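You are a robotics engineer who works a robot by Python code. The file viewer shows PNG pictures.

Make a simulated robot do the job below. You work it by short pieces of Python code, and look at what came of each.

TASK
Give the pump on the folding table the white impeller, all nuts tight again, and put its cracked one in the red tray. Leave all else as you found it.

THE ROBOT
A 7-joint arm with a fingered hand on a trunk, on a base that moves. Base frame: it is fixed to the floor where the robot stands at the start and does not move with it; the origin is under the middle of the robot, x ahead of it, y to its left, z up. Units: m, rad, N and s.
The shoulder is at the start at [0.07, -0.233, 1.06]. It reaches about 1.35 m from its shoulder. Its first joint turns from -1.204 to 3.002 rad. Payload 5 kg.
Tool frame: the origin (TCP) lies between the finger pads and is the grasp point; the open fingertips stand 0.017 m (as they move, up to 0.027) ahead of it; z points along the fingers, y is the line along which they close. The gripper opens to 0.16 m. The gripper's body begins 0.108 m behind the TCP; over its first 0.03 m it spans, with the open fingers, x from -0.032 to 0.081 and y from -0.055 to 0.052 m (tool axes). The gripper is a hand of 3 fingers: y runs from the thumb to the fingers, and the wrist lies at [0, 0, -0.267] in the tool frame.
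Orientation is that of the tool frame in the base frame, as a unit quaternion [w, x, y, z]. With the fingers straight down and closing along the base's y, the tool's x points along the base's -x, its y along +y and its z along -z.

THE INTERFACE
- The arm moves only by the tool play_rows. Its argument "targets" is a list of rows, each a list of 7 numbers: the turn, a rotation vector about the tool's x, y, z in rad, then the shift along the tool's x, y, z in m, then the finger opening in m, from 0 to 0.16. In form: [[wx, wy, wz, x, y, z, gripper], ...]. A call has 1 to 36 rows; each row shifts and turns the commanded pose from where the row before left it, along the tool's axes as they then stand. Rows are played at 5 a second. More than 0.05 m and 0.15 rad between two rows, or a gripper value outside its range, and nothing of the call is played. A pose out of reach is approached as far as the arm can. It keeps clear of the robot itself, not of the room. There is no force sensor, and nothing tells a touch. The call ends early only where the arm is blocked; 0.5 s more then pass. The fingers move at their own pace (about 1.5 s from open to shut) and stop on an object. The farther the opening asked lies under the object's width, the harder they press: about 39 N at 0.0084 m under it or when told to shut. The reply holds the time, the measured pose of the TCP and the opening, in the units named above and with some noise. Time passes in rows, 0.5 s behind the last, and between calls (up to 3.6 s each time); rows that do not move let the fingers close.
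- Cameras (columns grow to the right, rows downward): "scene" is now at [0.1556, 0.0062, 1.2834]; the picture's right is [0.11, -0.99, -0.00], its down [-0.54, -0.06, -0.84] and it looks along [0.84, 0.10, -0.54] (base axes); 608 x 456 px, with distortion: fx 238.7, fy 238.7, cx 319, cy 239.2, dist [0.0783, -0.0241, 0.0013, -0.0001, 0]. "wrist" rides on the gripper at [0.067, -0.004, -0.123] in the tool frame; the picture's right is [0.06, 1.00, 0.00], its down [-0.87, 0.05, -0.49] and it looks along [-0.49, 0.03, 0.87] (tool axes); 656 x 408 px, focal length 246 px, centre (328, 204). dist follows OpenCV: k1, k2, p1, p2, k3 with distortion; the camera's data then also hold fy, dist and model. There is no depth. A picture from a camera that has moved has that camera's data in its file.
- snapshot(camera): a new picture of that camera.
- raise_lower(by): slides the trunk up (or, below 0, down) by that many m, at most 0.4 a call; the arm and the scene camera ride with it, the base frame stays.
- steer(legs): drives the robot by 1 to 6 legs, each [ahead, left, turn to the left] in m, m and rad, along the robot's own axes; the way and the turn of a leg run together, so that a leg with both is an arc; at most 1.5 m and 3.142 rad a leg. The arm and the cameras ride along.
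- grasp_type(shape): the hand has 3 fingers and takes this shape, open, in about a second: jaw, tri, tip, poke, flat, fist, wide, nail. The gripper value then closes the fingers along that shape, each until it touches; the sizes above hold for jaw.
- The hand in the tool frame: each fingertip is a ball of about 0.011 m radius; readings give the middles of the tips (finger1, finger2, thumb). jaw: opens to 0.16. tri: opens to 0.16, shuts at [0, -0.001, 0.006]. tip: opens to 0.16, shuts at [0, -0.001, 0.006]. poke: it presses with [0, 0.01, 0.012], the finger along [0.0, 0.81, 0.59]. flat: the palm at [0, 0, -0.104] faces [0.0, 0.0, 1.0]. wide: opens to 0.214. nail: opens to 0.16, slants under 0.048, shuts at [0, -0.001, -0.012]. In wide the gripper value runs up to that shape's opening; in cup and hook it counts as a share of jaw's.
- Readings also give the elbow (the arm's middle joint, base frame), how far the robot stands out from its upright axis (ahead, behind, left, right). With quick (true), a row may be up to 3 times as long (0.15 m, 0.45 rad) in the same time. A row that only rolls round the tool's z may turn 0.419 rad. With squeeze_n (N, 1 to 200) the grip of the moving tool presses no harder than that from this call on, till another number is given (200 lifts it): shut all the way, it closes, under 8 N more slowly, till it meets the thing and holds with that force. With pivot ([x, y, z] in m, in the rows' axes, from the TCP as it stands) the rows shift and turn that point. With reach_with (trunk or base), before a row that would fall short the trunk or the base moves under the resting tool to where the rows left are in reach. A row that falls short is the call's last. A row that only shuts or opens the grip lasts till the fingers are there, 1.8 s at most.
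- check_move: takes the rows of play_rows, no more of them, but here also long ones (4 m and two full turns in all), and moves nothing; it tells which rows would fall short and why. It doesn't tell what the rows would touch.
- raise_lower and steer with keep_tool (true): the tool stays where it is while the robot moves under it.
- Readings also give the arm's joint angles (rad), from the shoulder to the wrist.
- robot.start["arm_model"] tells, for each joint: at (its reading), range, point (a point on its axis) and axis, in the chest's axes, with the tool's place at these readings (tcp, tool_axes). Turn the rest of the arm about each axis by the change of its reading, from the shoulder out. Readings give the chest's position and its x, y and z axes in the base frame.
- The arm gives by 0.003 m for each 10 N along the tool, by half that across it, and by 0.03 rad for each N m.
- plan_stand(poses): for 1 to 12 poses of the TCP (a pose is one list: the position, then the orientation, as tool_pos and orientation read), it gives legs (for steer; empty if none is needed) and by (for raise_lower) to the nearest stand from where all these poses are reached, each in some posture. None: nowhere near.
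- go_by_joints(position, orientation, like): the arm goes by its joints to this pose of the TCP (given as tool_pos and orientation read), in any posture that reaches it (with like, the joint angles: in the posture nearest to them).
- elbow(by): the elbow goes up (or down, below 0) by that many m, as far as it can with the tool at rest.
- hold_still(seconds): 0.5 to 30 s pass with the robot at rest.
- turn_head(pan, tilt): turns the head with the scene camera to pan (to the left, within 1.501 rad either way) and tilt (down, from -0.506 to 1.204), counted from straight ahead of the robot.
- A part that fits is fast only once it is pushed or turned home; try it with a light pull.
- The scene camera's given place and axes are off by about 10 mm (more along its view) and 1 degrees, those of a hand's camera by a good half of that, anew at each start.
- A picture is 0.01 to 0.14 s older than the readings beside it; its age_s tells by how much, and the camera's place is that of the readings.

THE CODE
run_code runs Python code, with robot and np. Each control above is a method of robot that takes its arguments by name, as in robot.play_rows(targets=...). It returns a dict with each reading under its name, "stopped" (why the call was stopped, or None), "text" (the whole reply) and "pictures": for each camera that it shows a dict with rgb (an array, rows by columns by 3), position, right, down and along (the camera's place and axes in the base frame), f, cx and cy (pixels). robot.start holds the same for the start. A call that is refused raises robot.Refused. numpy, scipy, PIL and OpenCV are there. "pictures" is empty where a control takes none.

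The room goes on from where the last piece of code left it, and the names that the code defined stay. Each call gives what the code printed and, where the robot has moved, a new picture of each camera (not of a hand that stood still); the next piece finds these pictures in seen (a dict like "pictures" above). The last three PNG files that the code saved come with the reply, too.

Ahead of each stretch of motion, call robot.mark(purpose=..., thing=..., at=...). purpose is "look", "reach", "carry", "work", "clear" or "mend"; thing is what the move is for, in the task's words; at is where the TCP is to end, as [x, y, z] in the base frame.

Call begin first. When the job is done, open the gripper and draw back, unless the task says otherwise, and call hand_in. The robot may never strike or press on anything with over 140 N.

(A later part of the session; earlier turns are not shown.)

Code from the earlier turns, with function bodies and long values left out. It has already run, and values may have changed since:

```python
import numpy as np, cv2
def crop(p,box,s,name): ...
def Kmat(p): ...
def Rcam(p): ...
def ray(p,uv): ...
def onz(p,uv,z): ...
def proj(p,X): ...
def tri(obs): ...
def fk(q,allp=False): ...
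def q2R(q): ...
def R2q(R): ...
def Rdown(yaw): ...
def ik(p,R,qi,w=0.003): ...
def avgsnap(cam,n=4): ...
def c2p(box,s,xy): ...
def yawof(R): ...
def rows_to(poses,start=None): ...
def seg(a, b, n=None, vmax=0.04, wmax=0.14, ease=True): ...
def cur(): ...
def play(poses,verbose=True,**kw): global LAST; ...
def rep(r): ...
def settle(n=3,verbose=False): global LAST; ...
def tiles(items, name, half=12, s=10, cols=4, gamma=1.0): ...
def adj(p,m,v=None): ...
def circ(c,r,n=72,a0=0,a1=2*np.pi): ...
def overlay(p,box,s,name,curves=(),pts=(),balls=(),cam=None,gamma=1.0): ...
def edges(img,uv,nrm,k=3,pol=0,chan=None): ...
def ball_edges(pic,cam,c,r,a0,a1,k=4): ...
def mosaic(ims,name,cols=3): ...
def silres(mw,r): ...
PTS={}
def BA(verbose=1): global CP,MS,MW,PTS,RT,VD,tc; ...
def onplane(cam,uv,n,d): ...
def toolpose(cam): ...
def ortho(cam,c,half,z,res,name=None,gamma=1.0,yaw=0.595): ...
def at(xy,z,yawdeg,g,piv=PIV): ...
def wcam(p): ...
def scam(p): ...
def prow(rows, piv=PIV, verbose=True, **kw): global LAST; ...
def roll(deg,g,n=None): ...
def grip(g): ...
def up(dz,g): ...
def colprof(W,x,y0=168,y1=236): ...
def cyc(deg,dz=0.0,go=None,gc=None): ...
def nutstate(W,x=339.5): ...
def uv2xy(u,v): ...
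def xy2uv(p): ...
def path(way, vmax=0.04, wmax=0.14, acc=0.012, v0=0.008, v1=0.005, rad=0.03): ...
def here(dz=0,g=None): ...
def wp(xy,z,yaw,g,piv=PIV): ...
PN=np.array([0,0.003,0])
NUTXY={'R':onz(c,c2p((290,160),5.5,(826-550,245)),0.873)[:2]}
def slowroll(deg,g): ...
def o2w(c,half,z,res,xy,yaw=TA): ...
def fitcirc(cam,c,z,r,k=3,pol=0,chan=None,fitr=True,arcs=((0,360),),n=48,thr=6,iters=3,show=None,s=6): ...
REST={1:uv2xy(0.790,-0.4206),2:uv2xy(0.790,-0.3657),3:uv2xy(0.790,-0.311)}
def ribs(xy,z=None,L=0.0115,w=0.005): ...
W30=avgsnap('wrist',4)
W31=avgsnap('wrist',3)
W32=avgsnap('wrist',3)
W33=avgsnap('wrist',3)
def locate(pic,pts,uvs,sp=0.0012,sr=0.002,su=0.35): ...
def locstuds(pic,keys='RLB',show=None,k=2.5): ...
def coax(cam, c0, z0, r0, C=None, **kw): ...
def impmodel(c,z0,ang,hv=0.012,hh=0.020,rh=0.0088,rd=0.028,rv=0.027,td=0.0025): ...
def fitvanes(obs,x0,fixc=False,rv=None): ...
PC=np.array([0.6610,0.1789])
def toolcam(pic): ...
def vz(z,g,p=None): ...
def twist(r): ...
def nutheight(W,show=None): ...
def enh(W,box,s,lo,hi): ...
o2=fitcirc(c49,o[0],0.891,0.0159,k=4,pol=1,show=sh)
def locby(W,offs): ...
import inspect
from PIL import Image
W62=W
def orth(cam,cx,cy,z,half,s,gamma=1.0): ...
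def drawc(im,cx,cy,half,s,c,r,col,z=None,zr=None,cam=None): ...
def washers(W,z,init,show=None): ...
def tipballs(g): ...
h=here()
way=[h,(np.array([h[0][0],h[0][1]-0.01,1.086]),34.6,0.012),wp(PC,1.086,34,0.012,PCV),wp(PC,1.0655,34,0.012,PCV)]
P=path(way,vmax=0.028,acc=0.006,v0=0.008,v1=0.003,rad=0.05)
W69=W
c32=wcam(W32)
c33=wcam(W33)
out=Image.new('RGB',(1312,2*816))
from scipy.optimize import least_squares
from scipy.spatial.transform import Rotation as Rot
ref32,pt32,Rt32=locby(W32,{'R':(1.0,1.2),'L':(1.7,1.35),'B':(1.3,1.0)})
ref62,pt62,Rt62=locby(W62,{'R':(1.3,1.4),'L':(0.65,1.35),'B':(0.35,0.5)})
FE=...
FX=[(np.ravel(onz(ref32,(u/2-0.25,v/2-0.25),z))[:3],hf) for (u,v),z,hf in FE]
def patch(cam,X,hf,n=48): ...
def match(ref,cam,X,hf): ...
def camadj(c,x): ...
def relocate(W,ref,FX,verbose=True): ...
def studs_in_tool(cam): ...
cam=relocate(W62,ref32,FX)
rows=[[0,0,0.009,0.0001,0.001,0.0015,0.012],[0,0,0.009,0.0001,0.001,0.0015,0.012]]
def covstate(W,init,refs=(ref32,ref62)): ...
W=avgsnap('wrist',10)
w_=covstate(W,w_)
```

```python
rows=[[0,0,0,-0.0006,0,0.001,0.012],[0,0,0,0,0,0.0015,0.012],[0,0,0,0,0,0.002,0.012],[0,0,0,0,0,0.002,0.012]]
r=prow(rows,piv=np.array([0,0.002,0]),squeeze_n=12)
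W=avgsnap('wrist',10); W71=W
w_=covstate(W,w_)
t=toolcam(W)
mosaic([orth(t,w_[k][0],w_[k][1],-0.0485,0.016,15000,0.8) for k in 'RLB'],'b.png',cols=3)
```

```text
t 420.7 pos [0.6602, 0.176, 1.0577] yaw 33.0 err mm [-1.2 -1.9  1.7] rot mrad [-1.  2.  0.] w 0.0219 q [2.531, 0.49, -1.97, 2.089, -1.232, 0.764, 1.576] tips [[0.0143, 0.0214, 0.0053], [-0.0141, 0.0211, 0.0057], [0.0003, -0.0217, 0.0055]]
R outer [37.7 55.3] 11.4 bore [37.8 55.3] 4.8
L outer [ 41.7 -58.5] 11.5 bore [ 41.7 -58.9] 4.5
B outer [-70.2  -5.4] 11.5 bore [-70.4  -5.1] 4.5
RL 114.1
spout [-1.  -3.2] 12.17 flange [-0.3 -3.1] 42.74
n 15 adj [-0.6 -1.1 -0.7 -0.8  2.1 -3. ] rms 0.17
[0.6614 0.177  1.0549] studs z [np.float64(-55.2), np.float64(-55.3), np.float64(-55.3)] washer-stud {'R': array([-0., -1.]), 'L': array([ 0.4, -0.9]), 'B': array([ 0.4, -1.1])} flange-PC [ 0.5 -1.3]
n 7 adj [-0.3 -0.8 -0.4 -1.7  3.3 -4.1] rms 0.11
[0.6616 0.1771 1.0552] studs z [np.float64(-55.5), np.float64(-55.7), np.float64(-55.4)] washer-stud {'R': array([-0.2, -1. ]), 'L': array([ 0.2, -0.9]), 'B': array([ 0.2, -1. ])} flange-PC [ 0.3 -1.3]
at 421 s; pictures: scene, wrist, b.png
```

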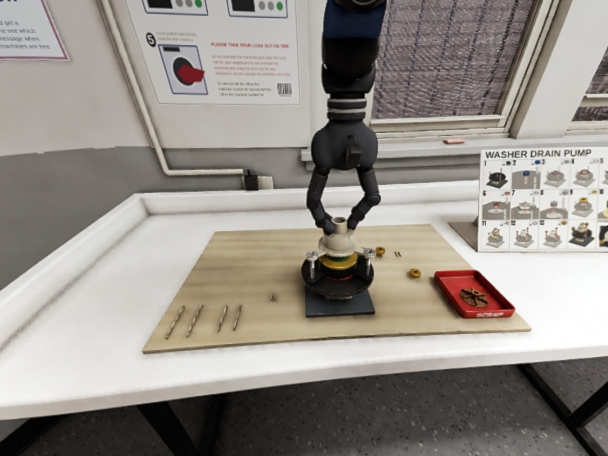

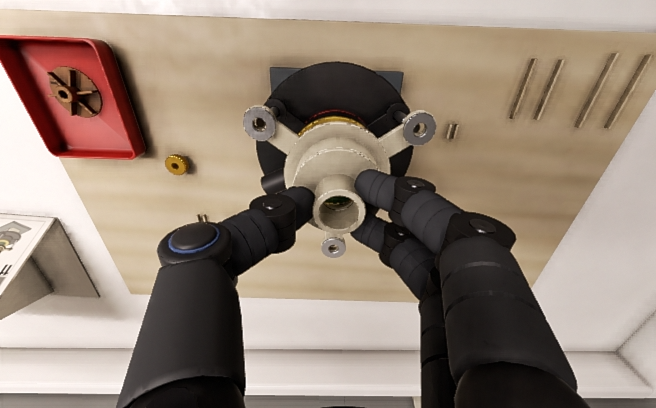

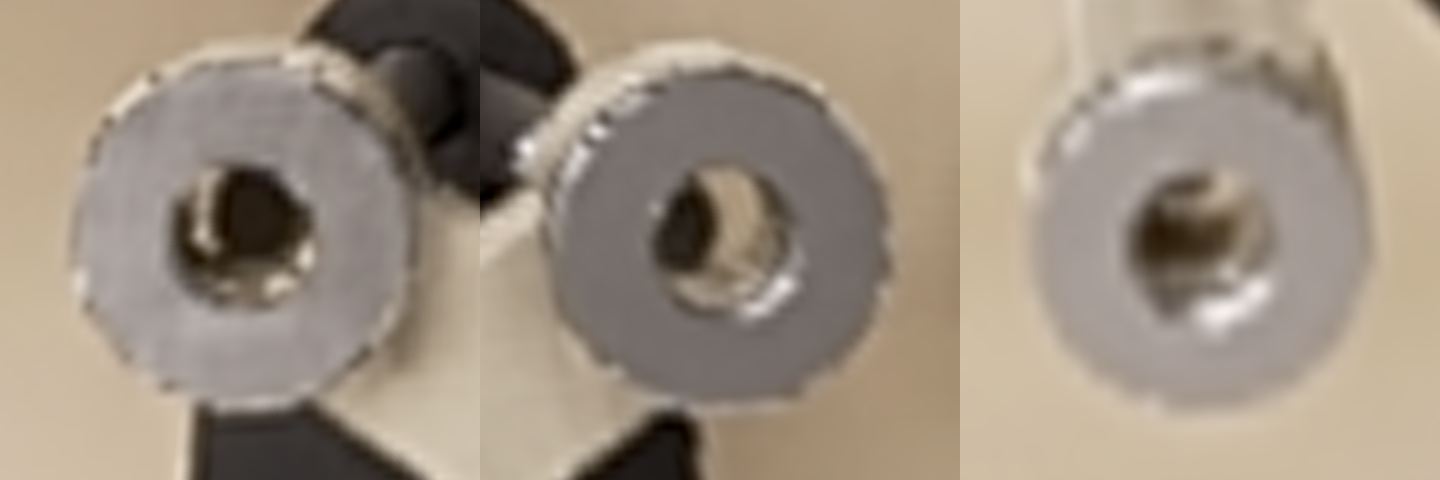

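```python
rows=[[0,0,0,0,-0.0008,0.0005,0.012],[0,0,0,0,0,0.0012,0.012],[0,0,0,0,0,0.0013,0.012]]
r=prow(rows,piv=np.array([0,0.002,0]),squeeze_n=12)
W=avgsnap('wrist',10); W72=W
w_=covstate(W,w_)
t=toolcam(W)
mosaic([orth(t,w_[k][0],w_[k][1],-0.0485,0.016,15000,0.8) for k in 'RLB'],'b.png',cols=3)
```

```text
t 421.6 pos [0.6608, 0.1767, 1.0532] yaw 33.0 err mm [-1.  -0.6  0.2] rot mrad [-1.  2.  0.] w 0.0219 q [2.534, 0.49, -1.983, 2.093, -1.218, 0.761, 1.581] tips [[0.0151, 0.0215, 0.0072], [-0.0141, 0.0211, 0.0057], [0.0003, -0.0217, 0.0055]]
R outer [37.8 56. ] 11.3 bore [38.2 56.3] 4.7
L outer [ 41.8 -57.5] 11.5 bore [ 41.8 -57.9] 4.5
B outer [-70.1  -4.4] 11.6 bore [-70.2  -4.5] 4.3
RL 113.9
spout [-0.8 -3.3] 12.21 flange [-0.4 -2.3] 42.77
n 15 adj [ 0.9  0.1  0.1  0.5 -0.4  1.2] rms 0.15
[0.6623 0.1766 1.052 ] studs z [np.float64(-52.3), np.float64(-52.4), np.float64(-52.4)] washer-stud {'R': array([-0.5,  0.6]), 'L': array([0. , 0.9]), 'B': array([-0.1,  0.4])} flange-PC [-0.2  0.2]
n 7 adj [ 0.9  0.4  0.3  0.  -0.2 -0.6] rms 0.16
[0.6624 0.1768 1.0522] studs z [np.float64(-52.5), np.float64(-52.6), np.float64(-52.5)] washer-stud {'R': array([-0.5,  0.5]), 'L': array([-0.2,  0.8]), 'B': array([-0.2,  0.5])} flange-PC [-0.3  0.2]
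at 422 s; pictures: scene, wrist, b.png
```

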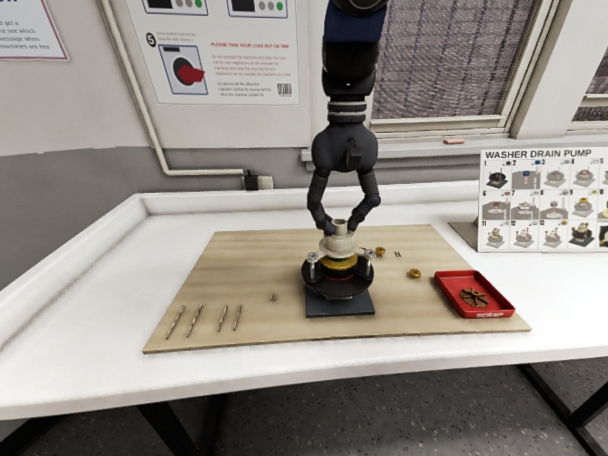

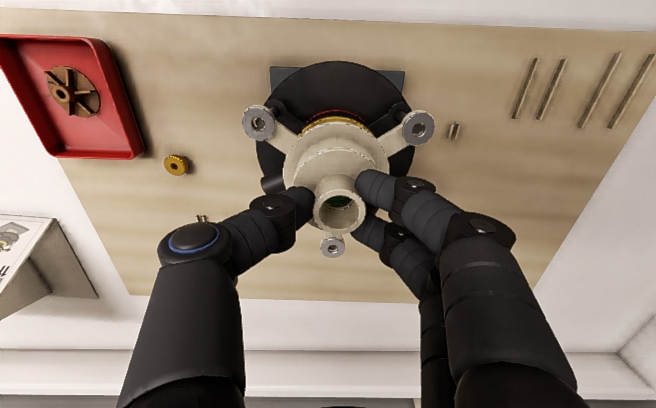

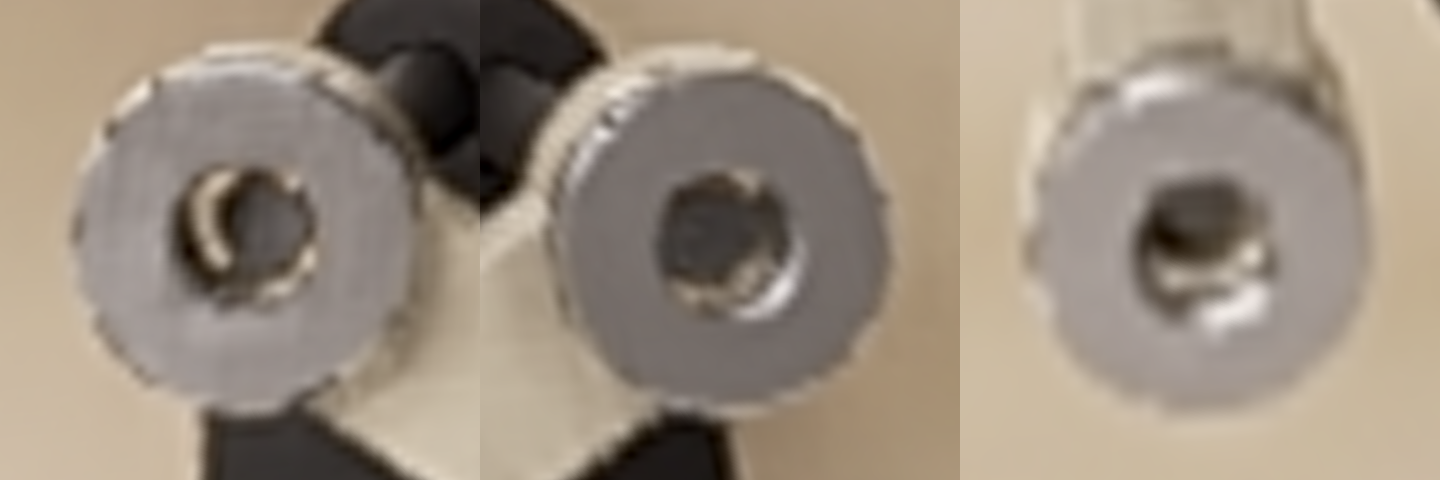

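```python
rows=[[0,0,0,0,0.0002,0.001,0.012],[0,0,0,0,0,0.0015,0.012],[0,0,0,0,0,0.0015,0.012],[0,0,0,0,0,0.002,0.012],[0,0,0,0,0,0.002,0.012]]
r=prow(rows,piv=np.array([0,0.002,0]),squeeze_n=12)
W=avgsnap('wrist',8); W73=W
_=covstate(W,w_,refs=(ref32,))
t=toolcam(W)
mosaic([orth(t,w_[k][0],w_[k][1],-0.0485,0.016,15000,0.8) for k in 'RLB'],'b.png',cols=3)
```

```text
t 422.8 pos [0.66, 0.1772, 1.0431] yaw 33.0 err mm [-1.7 -0.2 -1.9] rot mrad [0. 0. 0.] w 0.0219 q [2.522, 0.492, -1.981, 2.105, -1.213, 0.745, 1.593] tips [[0.0151, 0.0215, 0.0072], [-0.0141, 0.0211, 0.0057], [0.0003, -0.0217, 0.0055]]
R outer [37.7 56. ] 11.5 bore [37.  55.9] 4.6
L outer [ 41.4 -57.2] 11.5 bore [ 40.5 -58.7] 4.2
B outer [-71.2  -4.4] 11.8 bore [-72.   -4.9] 4.8
RL 114.0
spout [-0.6 -3.4] 12.19 flange [ 3.4 -1. ] 40.35
n 14 adj [-0.  -0.6  0.1 -1.   2.1 -0.9] rms 0.19
[0.6613 0.1768 1.0431] studs z [np.float64(-43.5), np.float64(-43.5), np.float64(-43.5)] washer-stud {'R': array([-0.4, -0.2]), 'L': array([-0.1,  0. ]), 'B': array([-0.8, -0.4])} flange-PC [4.3 0.9]
at 423 s; pictures: scene, wrist, b.png
```

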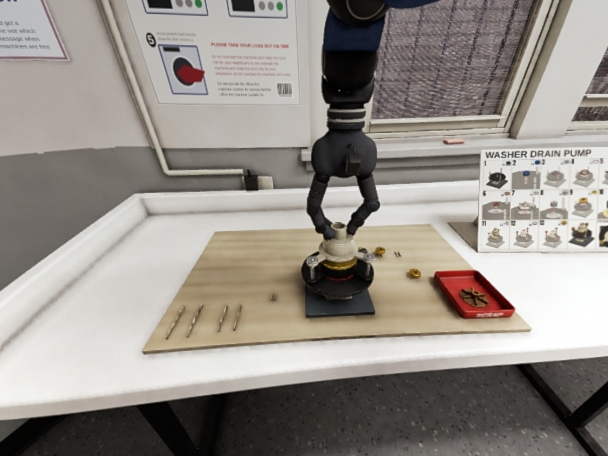

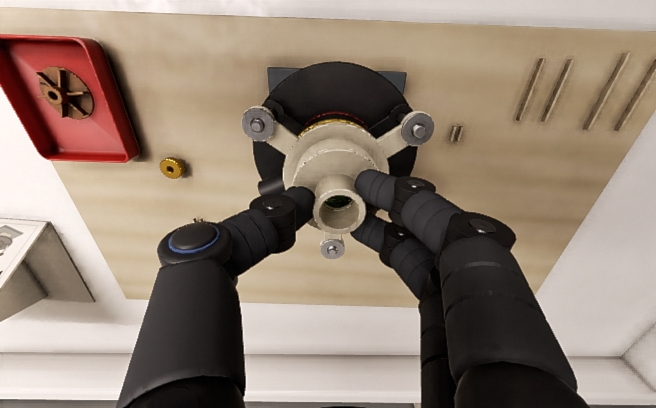

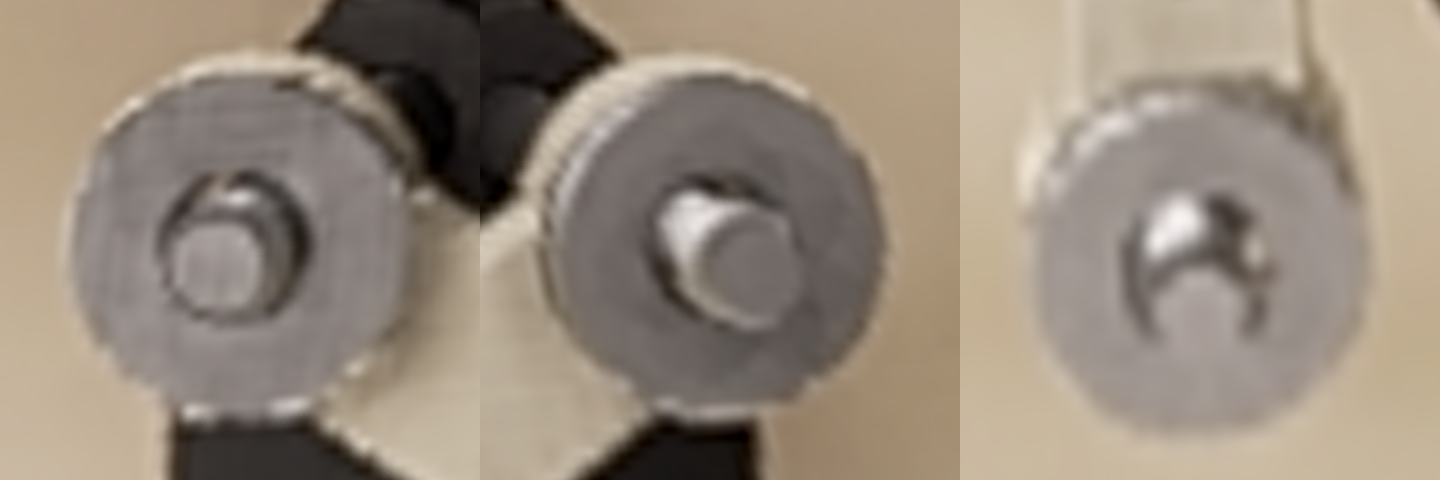

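```python
rows=[[0,0,0,0,0,d,0.012] for d in (0.002,0.004,0.004,0.003,0.002,0.0015,0.001)]
r=prow(rows,piv=np.array([0,0.002,0]),squeeze_n=12)
W=avgsnap('wrist',8); W74=W
_=covstate(W,w_,refs=(ref32,))
c=wcam(W); c31=wcam(W31)
tiles([(W,proj(c,PTS['stud'+k])[0],k) for k in 'RLB']+[(W31,proj(c31,PTS['stud'+k])[0],k) for k in 'RLB'],'b.png',half=20,s=11,cols=3)
crop(W,(200,80,480,320),4,'a.png')
```

```text
t 424.5 pos [0.661, 0.1764, 1.0271] yaw 33.0 err mm [-0.7 -1.  -0.4] rot mrad [2. 1. 0.] w 0.0219 q [2.498, 0.496, -1.979, 2.122, -1.203, 0.714, 1.609] tips [[0.0155, 0.0214, 0.0054], [-0.0141, 0.0211, 0.0057], [0.0003, -0.0217, 0.0055]]
R outer [37.9 55.4] 11.7 bore [37.4 55.3] 4.5
L outer [ 41.4 -58.6] 11.6 bore [ 40.2 -59.1] 4.6
B outer [-70.2  -5. ] 11.8 bore [-70.7  -5.2] 4.2
RL 114.3
spout [-1.2 -3.2] 12.25 flange [-0.6 -2.9] 42.87
n 12 adj [-0.5 -0.1  0.6 -0.5  1.4  0.1] rms 0.15
[0.6619 0.1766 1.0261] studs z [np.float64(-26.3), np.float64(-26.5), np.float64(-26.6)] washer-stud {'R': array([-0.5, -0.4]), 'L': array([-0.7, -0.4]), 'B': array([-0.1, -0.4])} flange-PC [-0.2 -0.6]
at 424 s; pictures: scene, wrist, b.png, a.png
```

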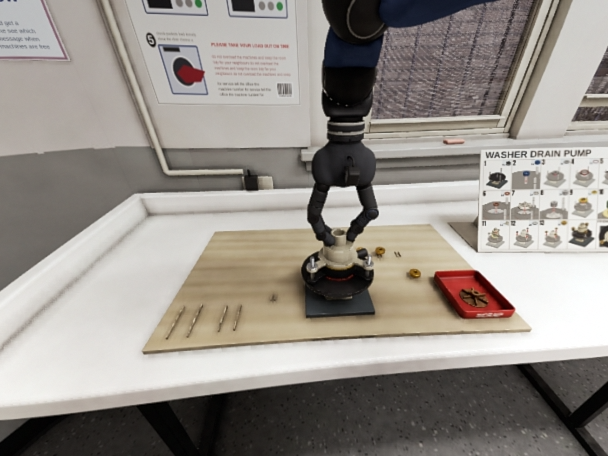

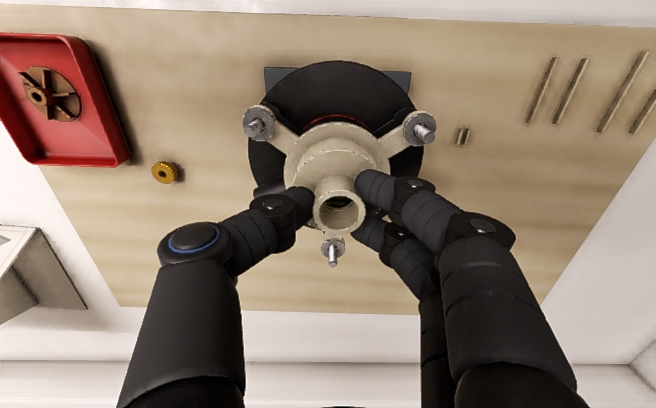

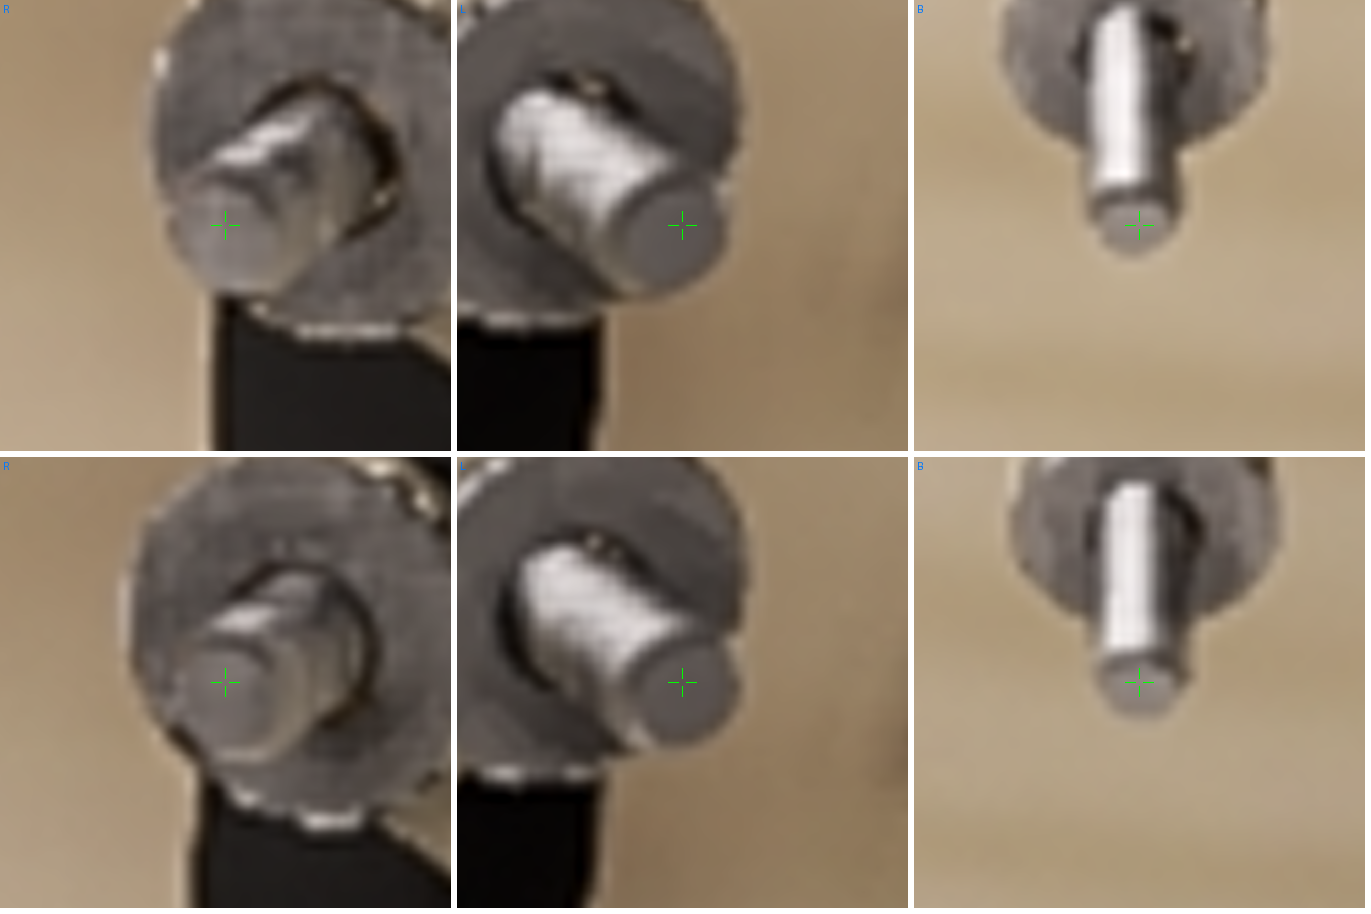

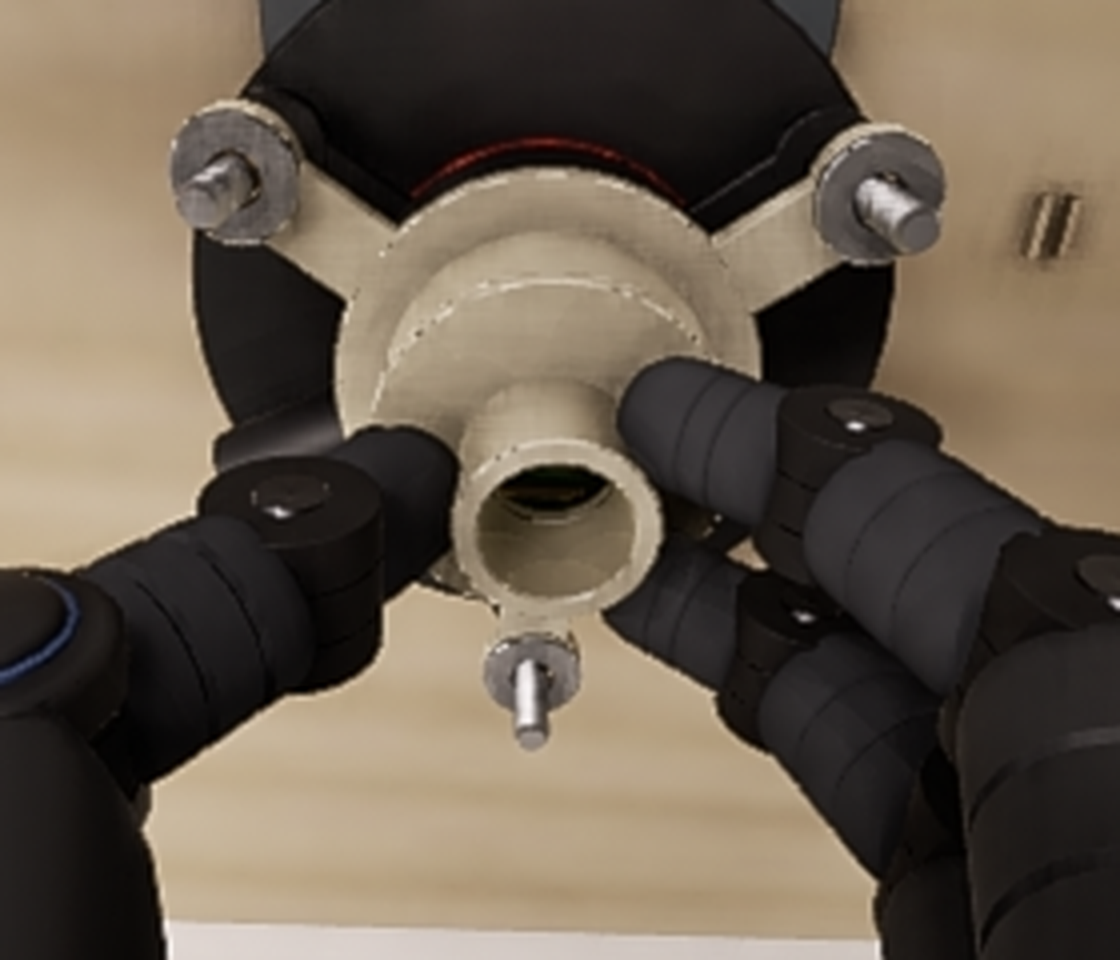

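```python
rows=[[0,0,0,0,0,d,0.012] for d in (0.001,0.001)]
r=prow(rows,piv=np.array([0,0.002,0]),squeeze_n=12)
W=avgsnap('wrist',8); W75=W
_=covstate(W,w_,refs=(ref32,))
crop(W,(200,80,480,320),4,'a.png')
print([ (n,np.round(toolpose(wcam(globals()[n]))[0],4).tolist()) for n in ['W27','W28','W29','W30'] if n in globals()])
crop(W30,(200,80,480,320),4,'b.png')
```

```text
t 425.1 pos [0.6608, 0.1769, 1.0262] yaw 33.0 err mm [-0.9 -0.5  0.7] rot mrad [0. 0. 0.] w 0.0219 q [2.496, 0.496, -1.979, 2.121, -1.203, 0.712, 1.611] tips [[0.0155, 0.0214, 0.0054], [-0.0141, 0.0211, 0.0057], [-0.0001, -0.0234, 0.0047]]
R outer [38.  55.9] 11.8 bore [37.7 55.8] 4.6
L outer [ 41.6 -58.6] 11.6 bore [ 40.6 -59. ] 4.5
B outer [-70.5  -4.8] 11.5 bore [-71.4  -5.4] 4.5
RL 114.7
spout [-1.3 -3. ] 12.16 flange [-0.7 -2.8] 42.97
n 13 adj [-0.4 -0.5  0.6  0.2  1.3  0.6] rms 0.21
[0.6621 0.177  1.0256] studs z [np.float64(-25.8), np.float64(-26.1), np.float64(-26.1)] washer-stud {'R': array([-0.7, -0.2]), 'L': array([-0.9, -0.6]), 'B': array([-1. , -0.6])} flange-PC [-0.6 -0.7]
[('W27', [0.8308, 0.1881, 0.8965]), ('W28', [0.8329, 0.1899, 0.8849]), ('W29', [0.8322, 0.1886, 0.8821]), ('W30', [0.6624, 0.1766, 1.0608])]
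at 425 s; pictures: scene, wrist, a.png, b.png
```

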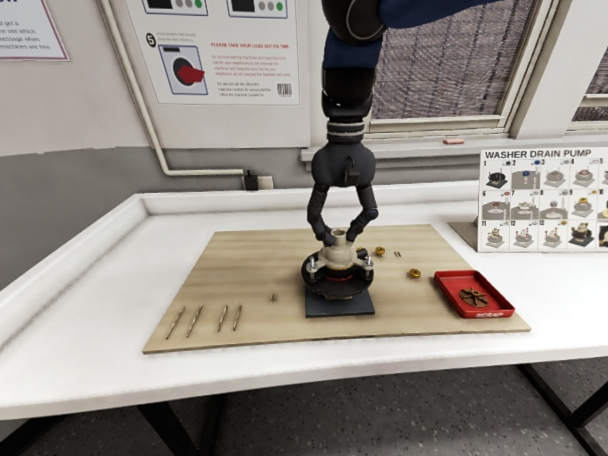

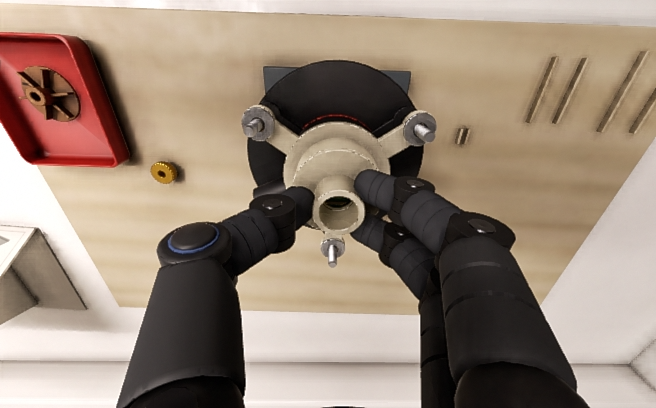

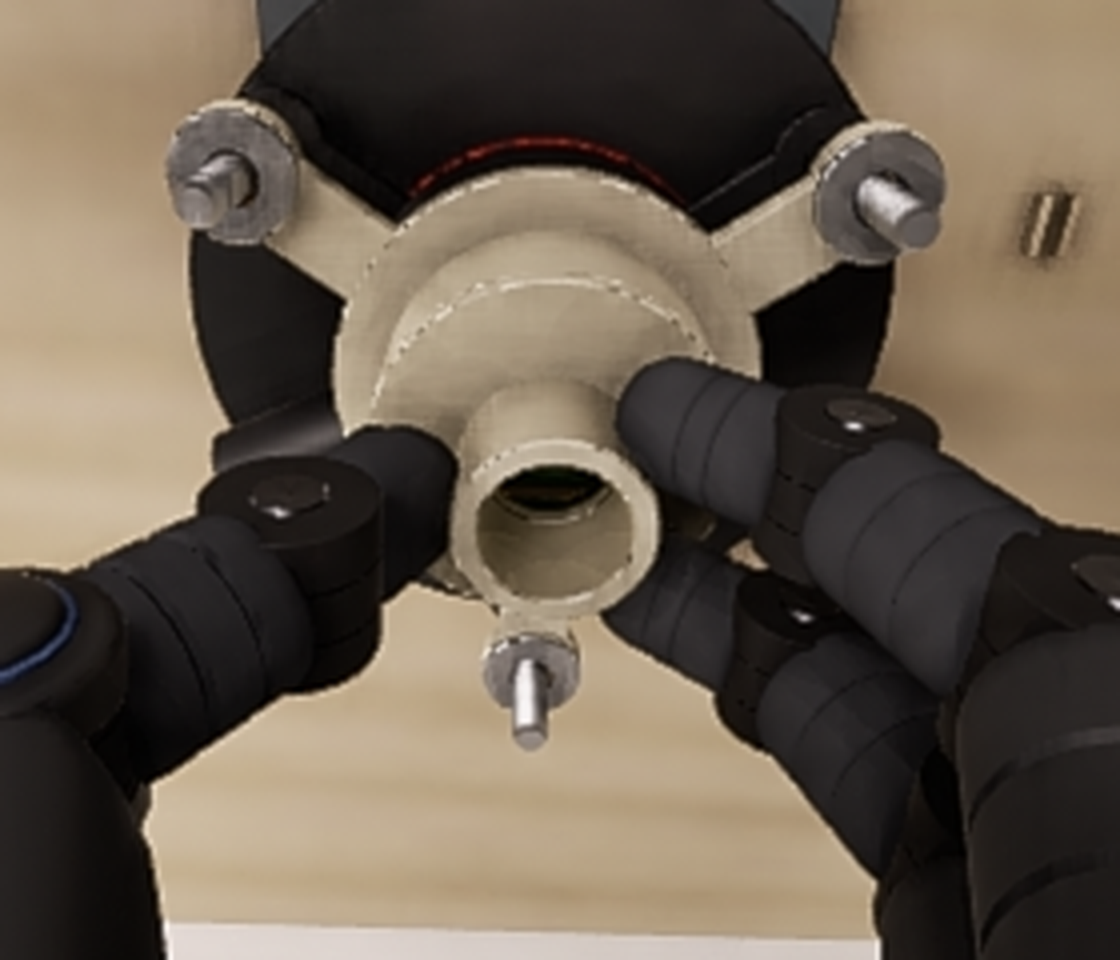

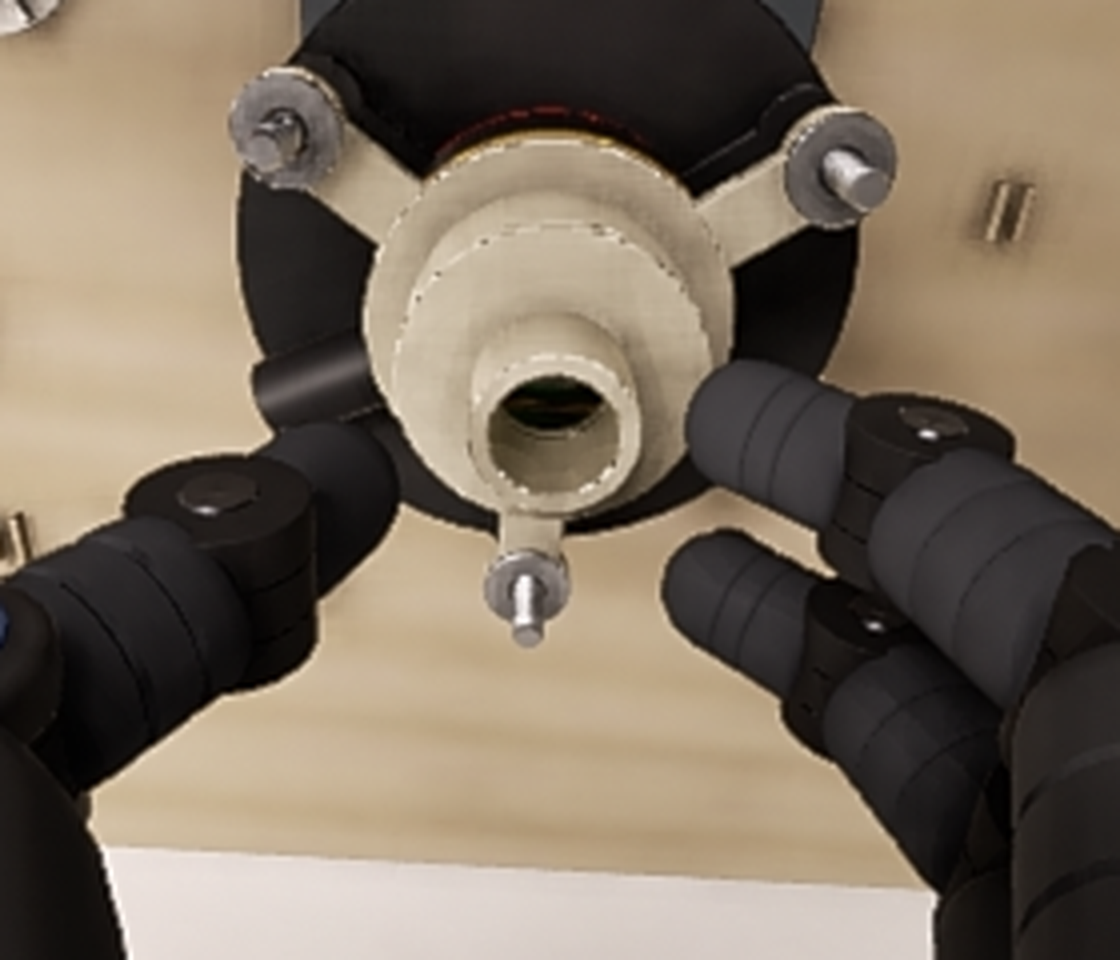

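```python
robot.mark(purpose='clear',thing='pump cover',at=[0.662,0.177,1.061])
rows=[[0,0,0,0,0,-0.001,0.044],[0,0,0,0,0,0,0.044],[0,0,0,0,0,-0.007,0.044],[0,0,0,0,0,-0.013,0.044],[0,0,0,0,0,-0.014,0.044]]
r=prow(rows,piv=PN)
W=avgsnap('wrist',8); W76=W
crop(W,(200,80,480,320),4,'a.png')
for Wx in (W30,W76):
    cam=relocate(Wx,ref32,FX); sh=[]
    print(toolpose(cam)[0])
    for z in (1.028,1.030):
        print(z,fitcirc(cam,PC,z,0.012,k=3))
    print('flange',fitcirc(cam,PC,0.974,0.0428,k=2,arcs=((110,135),(290,330))))
    for k in 'RLB':
        print(k,fitcirc(cam,PTS['stud'+k][:2],0.980,0.0113,k=2,fitr=False)[0]-PTS['stud'+k][:2])
c=wcam(W); c30=wcam(W30)
tiles([(W,proj(c,PTS['stud'+k])[0],k) for k in 'RLB']+[(W30,proj(c30,PTS['stud'+k])[0],k) for k in 'RLB'],'b.png',half=20,s=11,cols=3)
```

```text
t 426.5 pos [0.6617, 0.1783, 1.062] yaw 33.0 err mm [-0.   0.9  1.5] rot mrad [-2. -1.  0.] w 0.043 q [2.541, 0.489, -1.977, 2.082, -1.23, 0.773, 1.569] tips [[0.0151, 0.0333, 0.0067], [-0.0152, 0.032, 0.0061], [-0.0003, -0.0345, 0.0046]]
n 14 adj [ 0.8 -0.6 -0.9  0.7  0.9 -0.1] rms 0.18
[0.6632 0.1761 1.0599]
1.028 (array([0.6619, 0.1795]), np.float64(0.012087584806195635), 48, 0.00012292877967081707)
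1.03 (array([0.6611, 0.1789]), np.float64(0.011935409147089633), 48, 0.00012061959957207925)
flange (array([0.662 , 0.1794]), np.float64(0.04247421301133689), 7, 0.00012468751315784787)
R [-0.0003  0.0003]
L [ 0.0003 -0.0001]
B [-0.0006 -0.001 ]
n 14 adj [ 1.2 -0.9 -0.6  1.   2.3 -0.2] rms 0.22
[0.6621 0.1773 1.0608]
1.028 (array([0.6609, 0.1796]), np.float64(0.012077398500661493), 48, 0.00014682773947102476)
1.03 (array([0.6601, 0.179 ]), np.float64(0.011930872995767587), 48, 0.0001443781360499748)
flange (array([0.6608, 0.1794]), np.float64(0.04232812946958593), 8, 0.00016234208058608923)
R [-0.0008  0.0008]
L [-0.0002 -0.0005]
B [-0.0014 -0.0008]
at 427 s; pictures: scene, wrist, a.png, b.png
```

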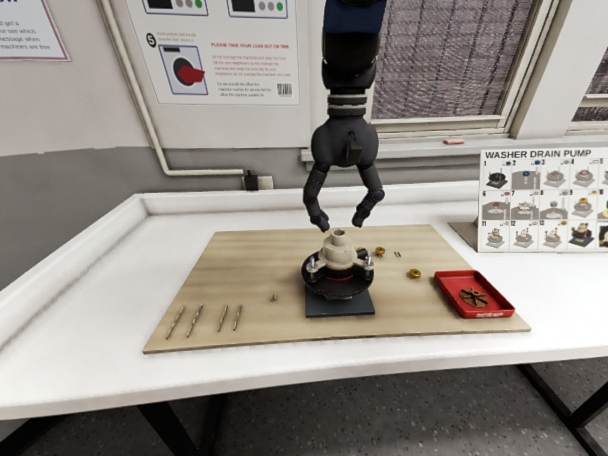

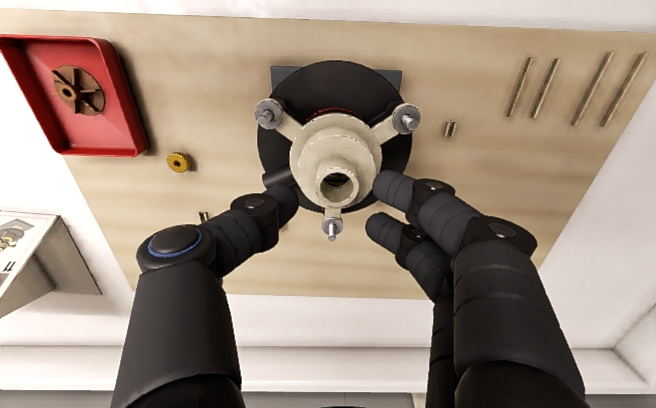

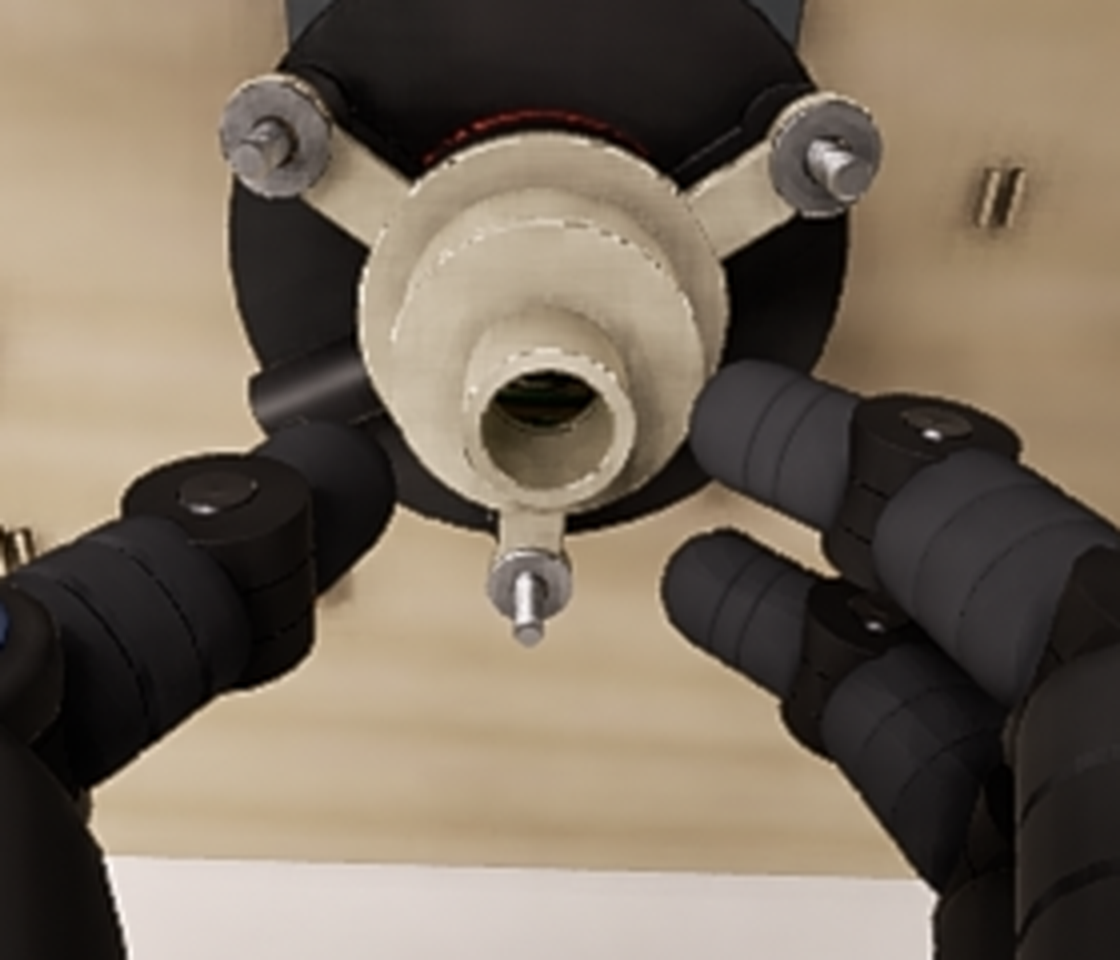

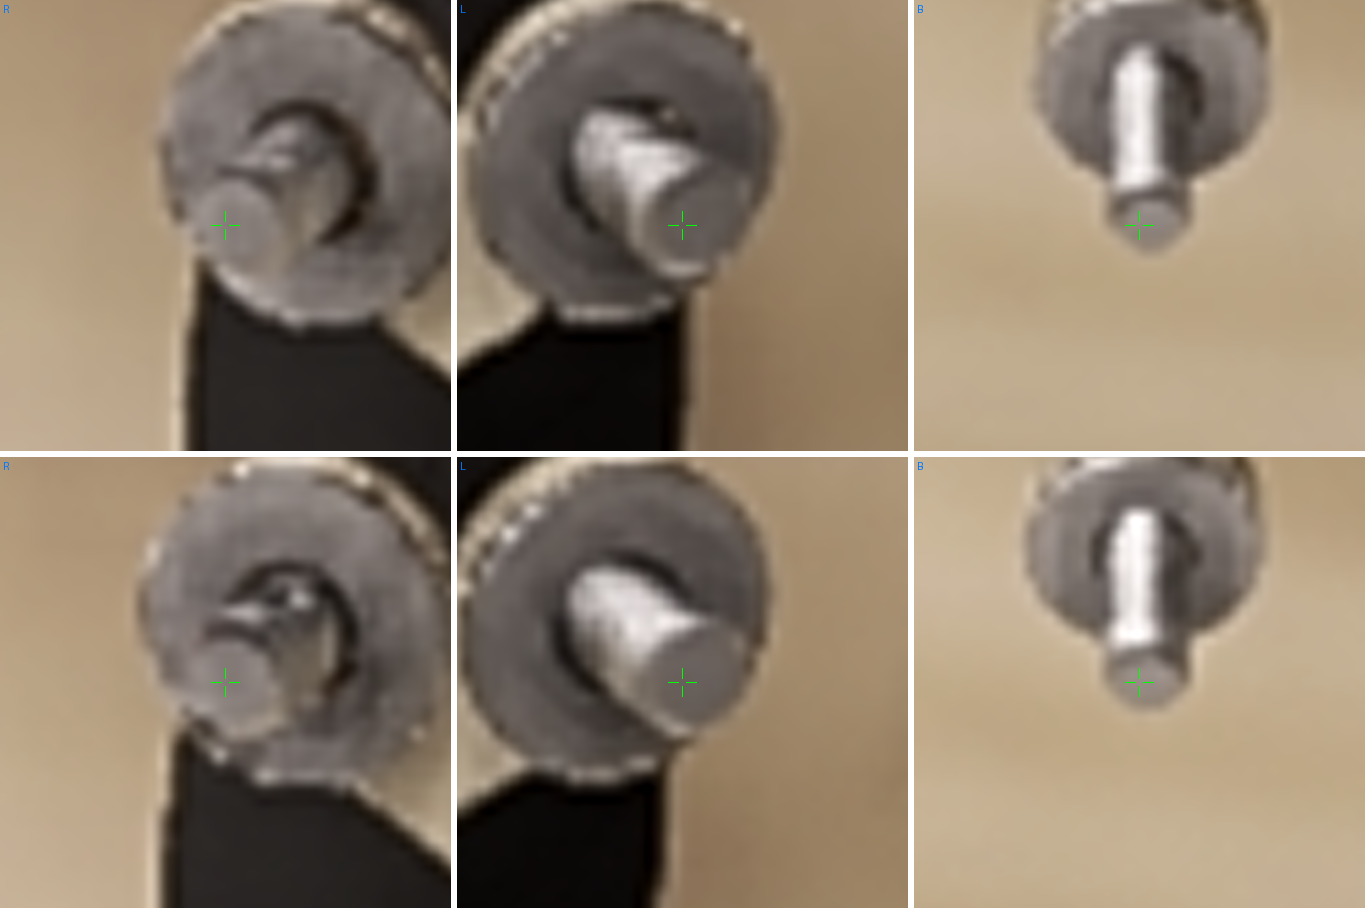

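```python
cam=relocate(W76,ref32,FX); sh=[]
print(NUTXY,REST)
o=fitcirc(cam,NUTXY['R'],0.8744,0.004,k=3,show=sh); print(o)
o2=fitcirc(cam,o[0],0.8744,0.014,k=2,fitr=False,arcs=((200,380),),show=sh); print(o2)
mosaic(sh,'a.png',cols=2)
NR=np.array(o[0])
robot.mark(purpose='reach',thing='brass cover nut',at=[float(NR[0]),float(NR[1]),0.880])
h=here()
mid=h[0][:2]+0.75*(NR-h[0][:2])
way=[h,(np.r_[h[0][:2]+0.15*(NR-h[0][:2]),1.072],42,0.04),(np.r_[mid,1.05],85,0.038),wp(NR,0.98,110,0.038,PN),wp(NR,0.900,124,0.038,PN)]
P=path(way,vmax=0.04,acc=0.012,v0=0.012,v1=0.005,rad=0.04)
print(np.array([np.r_[p[0],np.degrees(np.arctan2(-p[1][1,0],-p[1][0,0]))] for p in P]))
```

```text
n 14 adj [ 1.2 -0.9 -0.6  1.   2.3 -0.2] rms 0.22
{'R': array([0.8151, 0.0341]), 'I': array([0.8906, 0.0951])} {1: array([0.8895, 0.0951]), 2: array([0.8588, 0.1406]), 3: array([0.8281, 0.1859])}
(array([0.8467, 0.0271]), np.float64(0.03230584931167494), 10, 0.0003277118699338555)
Traceback (most recent call last):
  File "code132", line 4, in <module>
    o2=fitcirc(cam,o[0],0.8744,0.014,k=2,fitr=False,arcs=((200,380),),show=sh); print(o2)
  File "code41", line 15, in fitcirc
    sol=least_squares(f,np.r_[c,r],loss='cauchy',f_scale=0.0003);c=sol.x[:2];r=sol.x[2] if fitr else r
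  File "code41", line 14, in <lambda>
    f=lambda x:np.linalg.norm(Q-x[:2],axis=1)-(x[2] if fitr else r)
                              ~^~~~~~
ValueError: operands could not be broadcast together with shapes (0,) (2,)
at 427 s; pictures: none, as the robot has not moved
```

```python
print(onz(cam,(178,162.5),0.8744), xy2uv(np.ravel(onz(cam,(178,162.5),0.8744))[:2]))
overlay(W76,(120,120,240,200),9,'a.png',curves=[circ(np.r_[NUTXY['R'],0.8744],0.014),circ(np.r_[NUTXY['R'],0.8604],0.014)],cam=cam)
S=avgsnap('scene',6); crop(S,(340,230,470,300),9,'b.png')
```

```text
[0.8165 0.0325 0.8744] [ 0.6944 -0.4308]
at 427 s; pictures: a.png, b.png
```

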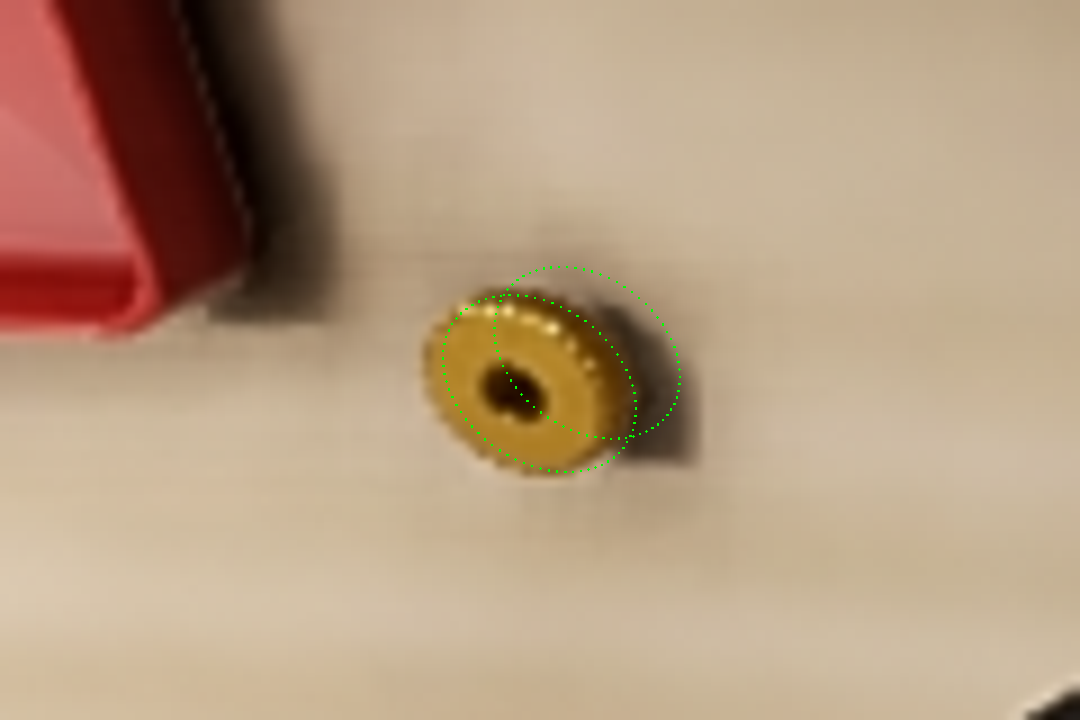

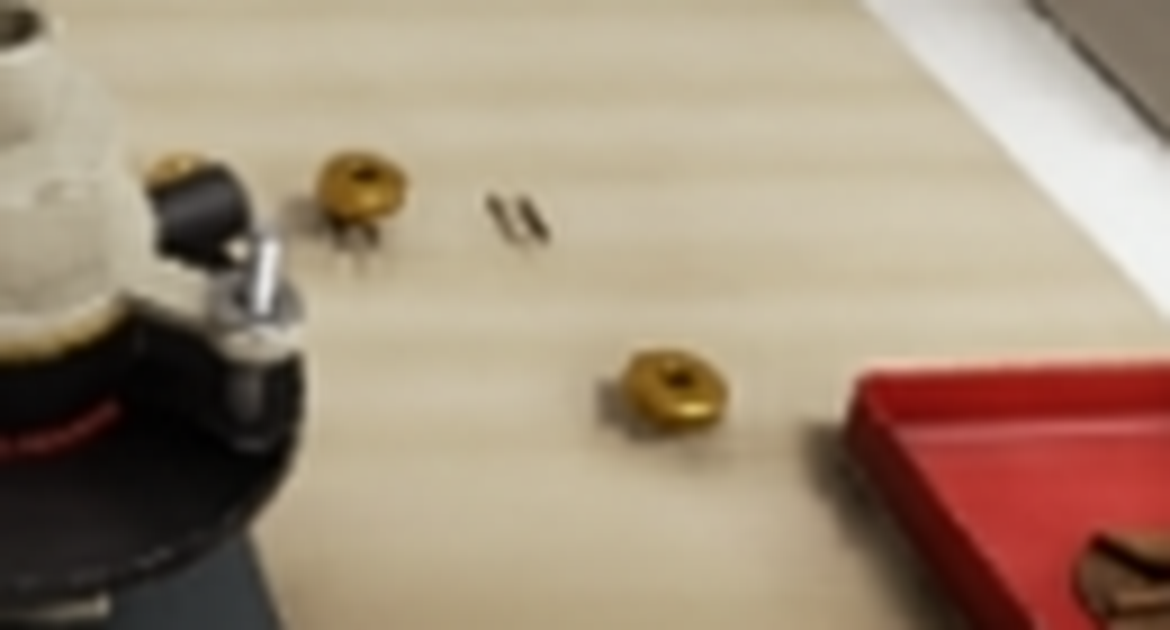

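```python
cam76=cam
NR=np.array([0.8162,0.0326])
robot.mark(purpose='reach',thing='brass cover nut',at=[float(NR[0]),float(NR[1]),0.881])
h=here()
mid=h[0][:2]+0.75*(NR-h[0][:2])
way=[h,(np.r_[h[0][:2]+0.15*(NR-h[0][:2]),1.072],42,0.04),(np.r_[mid,1.05],85,0.038),wp(NR,0.98,110,0.038,PN),wp(NR,0.902,124,0.038,PN)]
P=path(way,vmax=0.04,acc=0.012,v0=0.012,v1=0.005,rad=0.04)
print(np.array([np.r_[p[0],np.degrees(np.arctan2(-p[1][1,0],-p[1][0,0]))] for p in P]))
r=play(P)
W=avgsnap('wrist',8); W77=W
crop(W,(260,130,420,270),7,'a.png')
```

```text
[[  0.6676   0.1719   1.0634  35.2584]
 [  0.6792   0.1611   1.0685  39.8378]
 [  0.695    0.1462   1.0694  46.7069]
 [  0.7115   0.1308   1.0657  54.3393]
 [  0.7279   0.1153   1.0618  61.9717]
 [  0.7444   0.0999   1.0579  69.604 ]
 [  0.7608   0.0845   1.054   77.2364]
 [  0.7765   0.0701   1.0463  84.8688]
 [  0.79     0.0583   1.029   92.5011]
 [  0.8027   0.0475   1.0076 100.1335]
 [  0.8143   0.0377   0.9845 107.7658]
 [  0.8189   0.0339   0.9505 115.2888]
 [  0.8188   0.0341   0.9229 120.243 ]
 [  0.8187   0.0342   0.9068 123.1461]
 [  0.8187   0.0343   0.902  124.    ]]
t 430.5 pos [0.8188, 0.0345, 0.9022] yaw 123.8 err mm [0.1 0.2 0.2] rot mrad [-0. -4. -4.] w 0.04 q [2.475, 0.764, -2.316, 2.154, -1.196, 0.473, -0.323] tips [[0.015, 0.0303, 0.0065], [-0.0148, 0.0303, 0.0062], [0.0002, -0.0311, 0.0046]]
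at 431 s; pictures: scene, wrist, a.png
```

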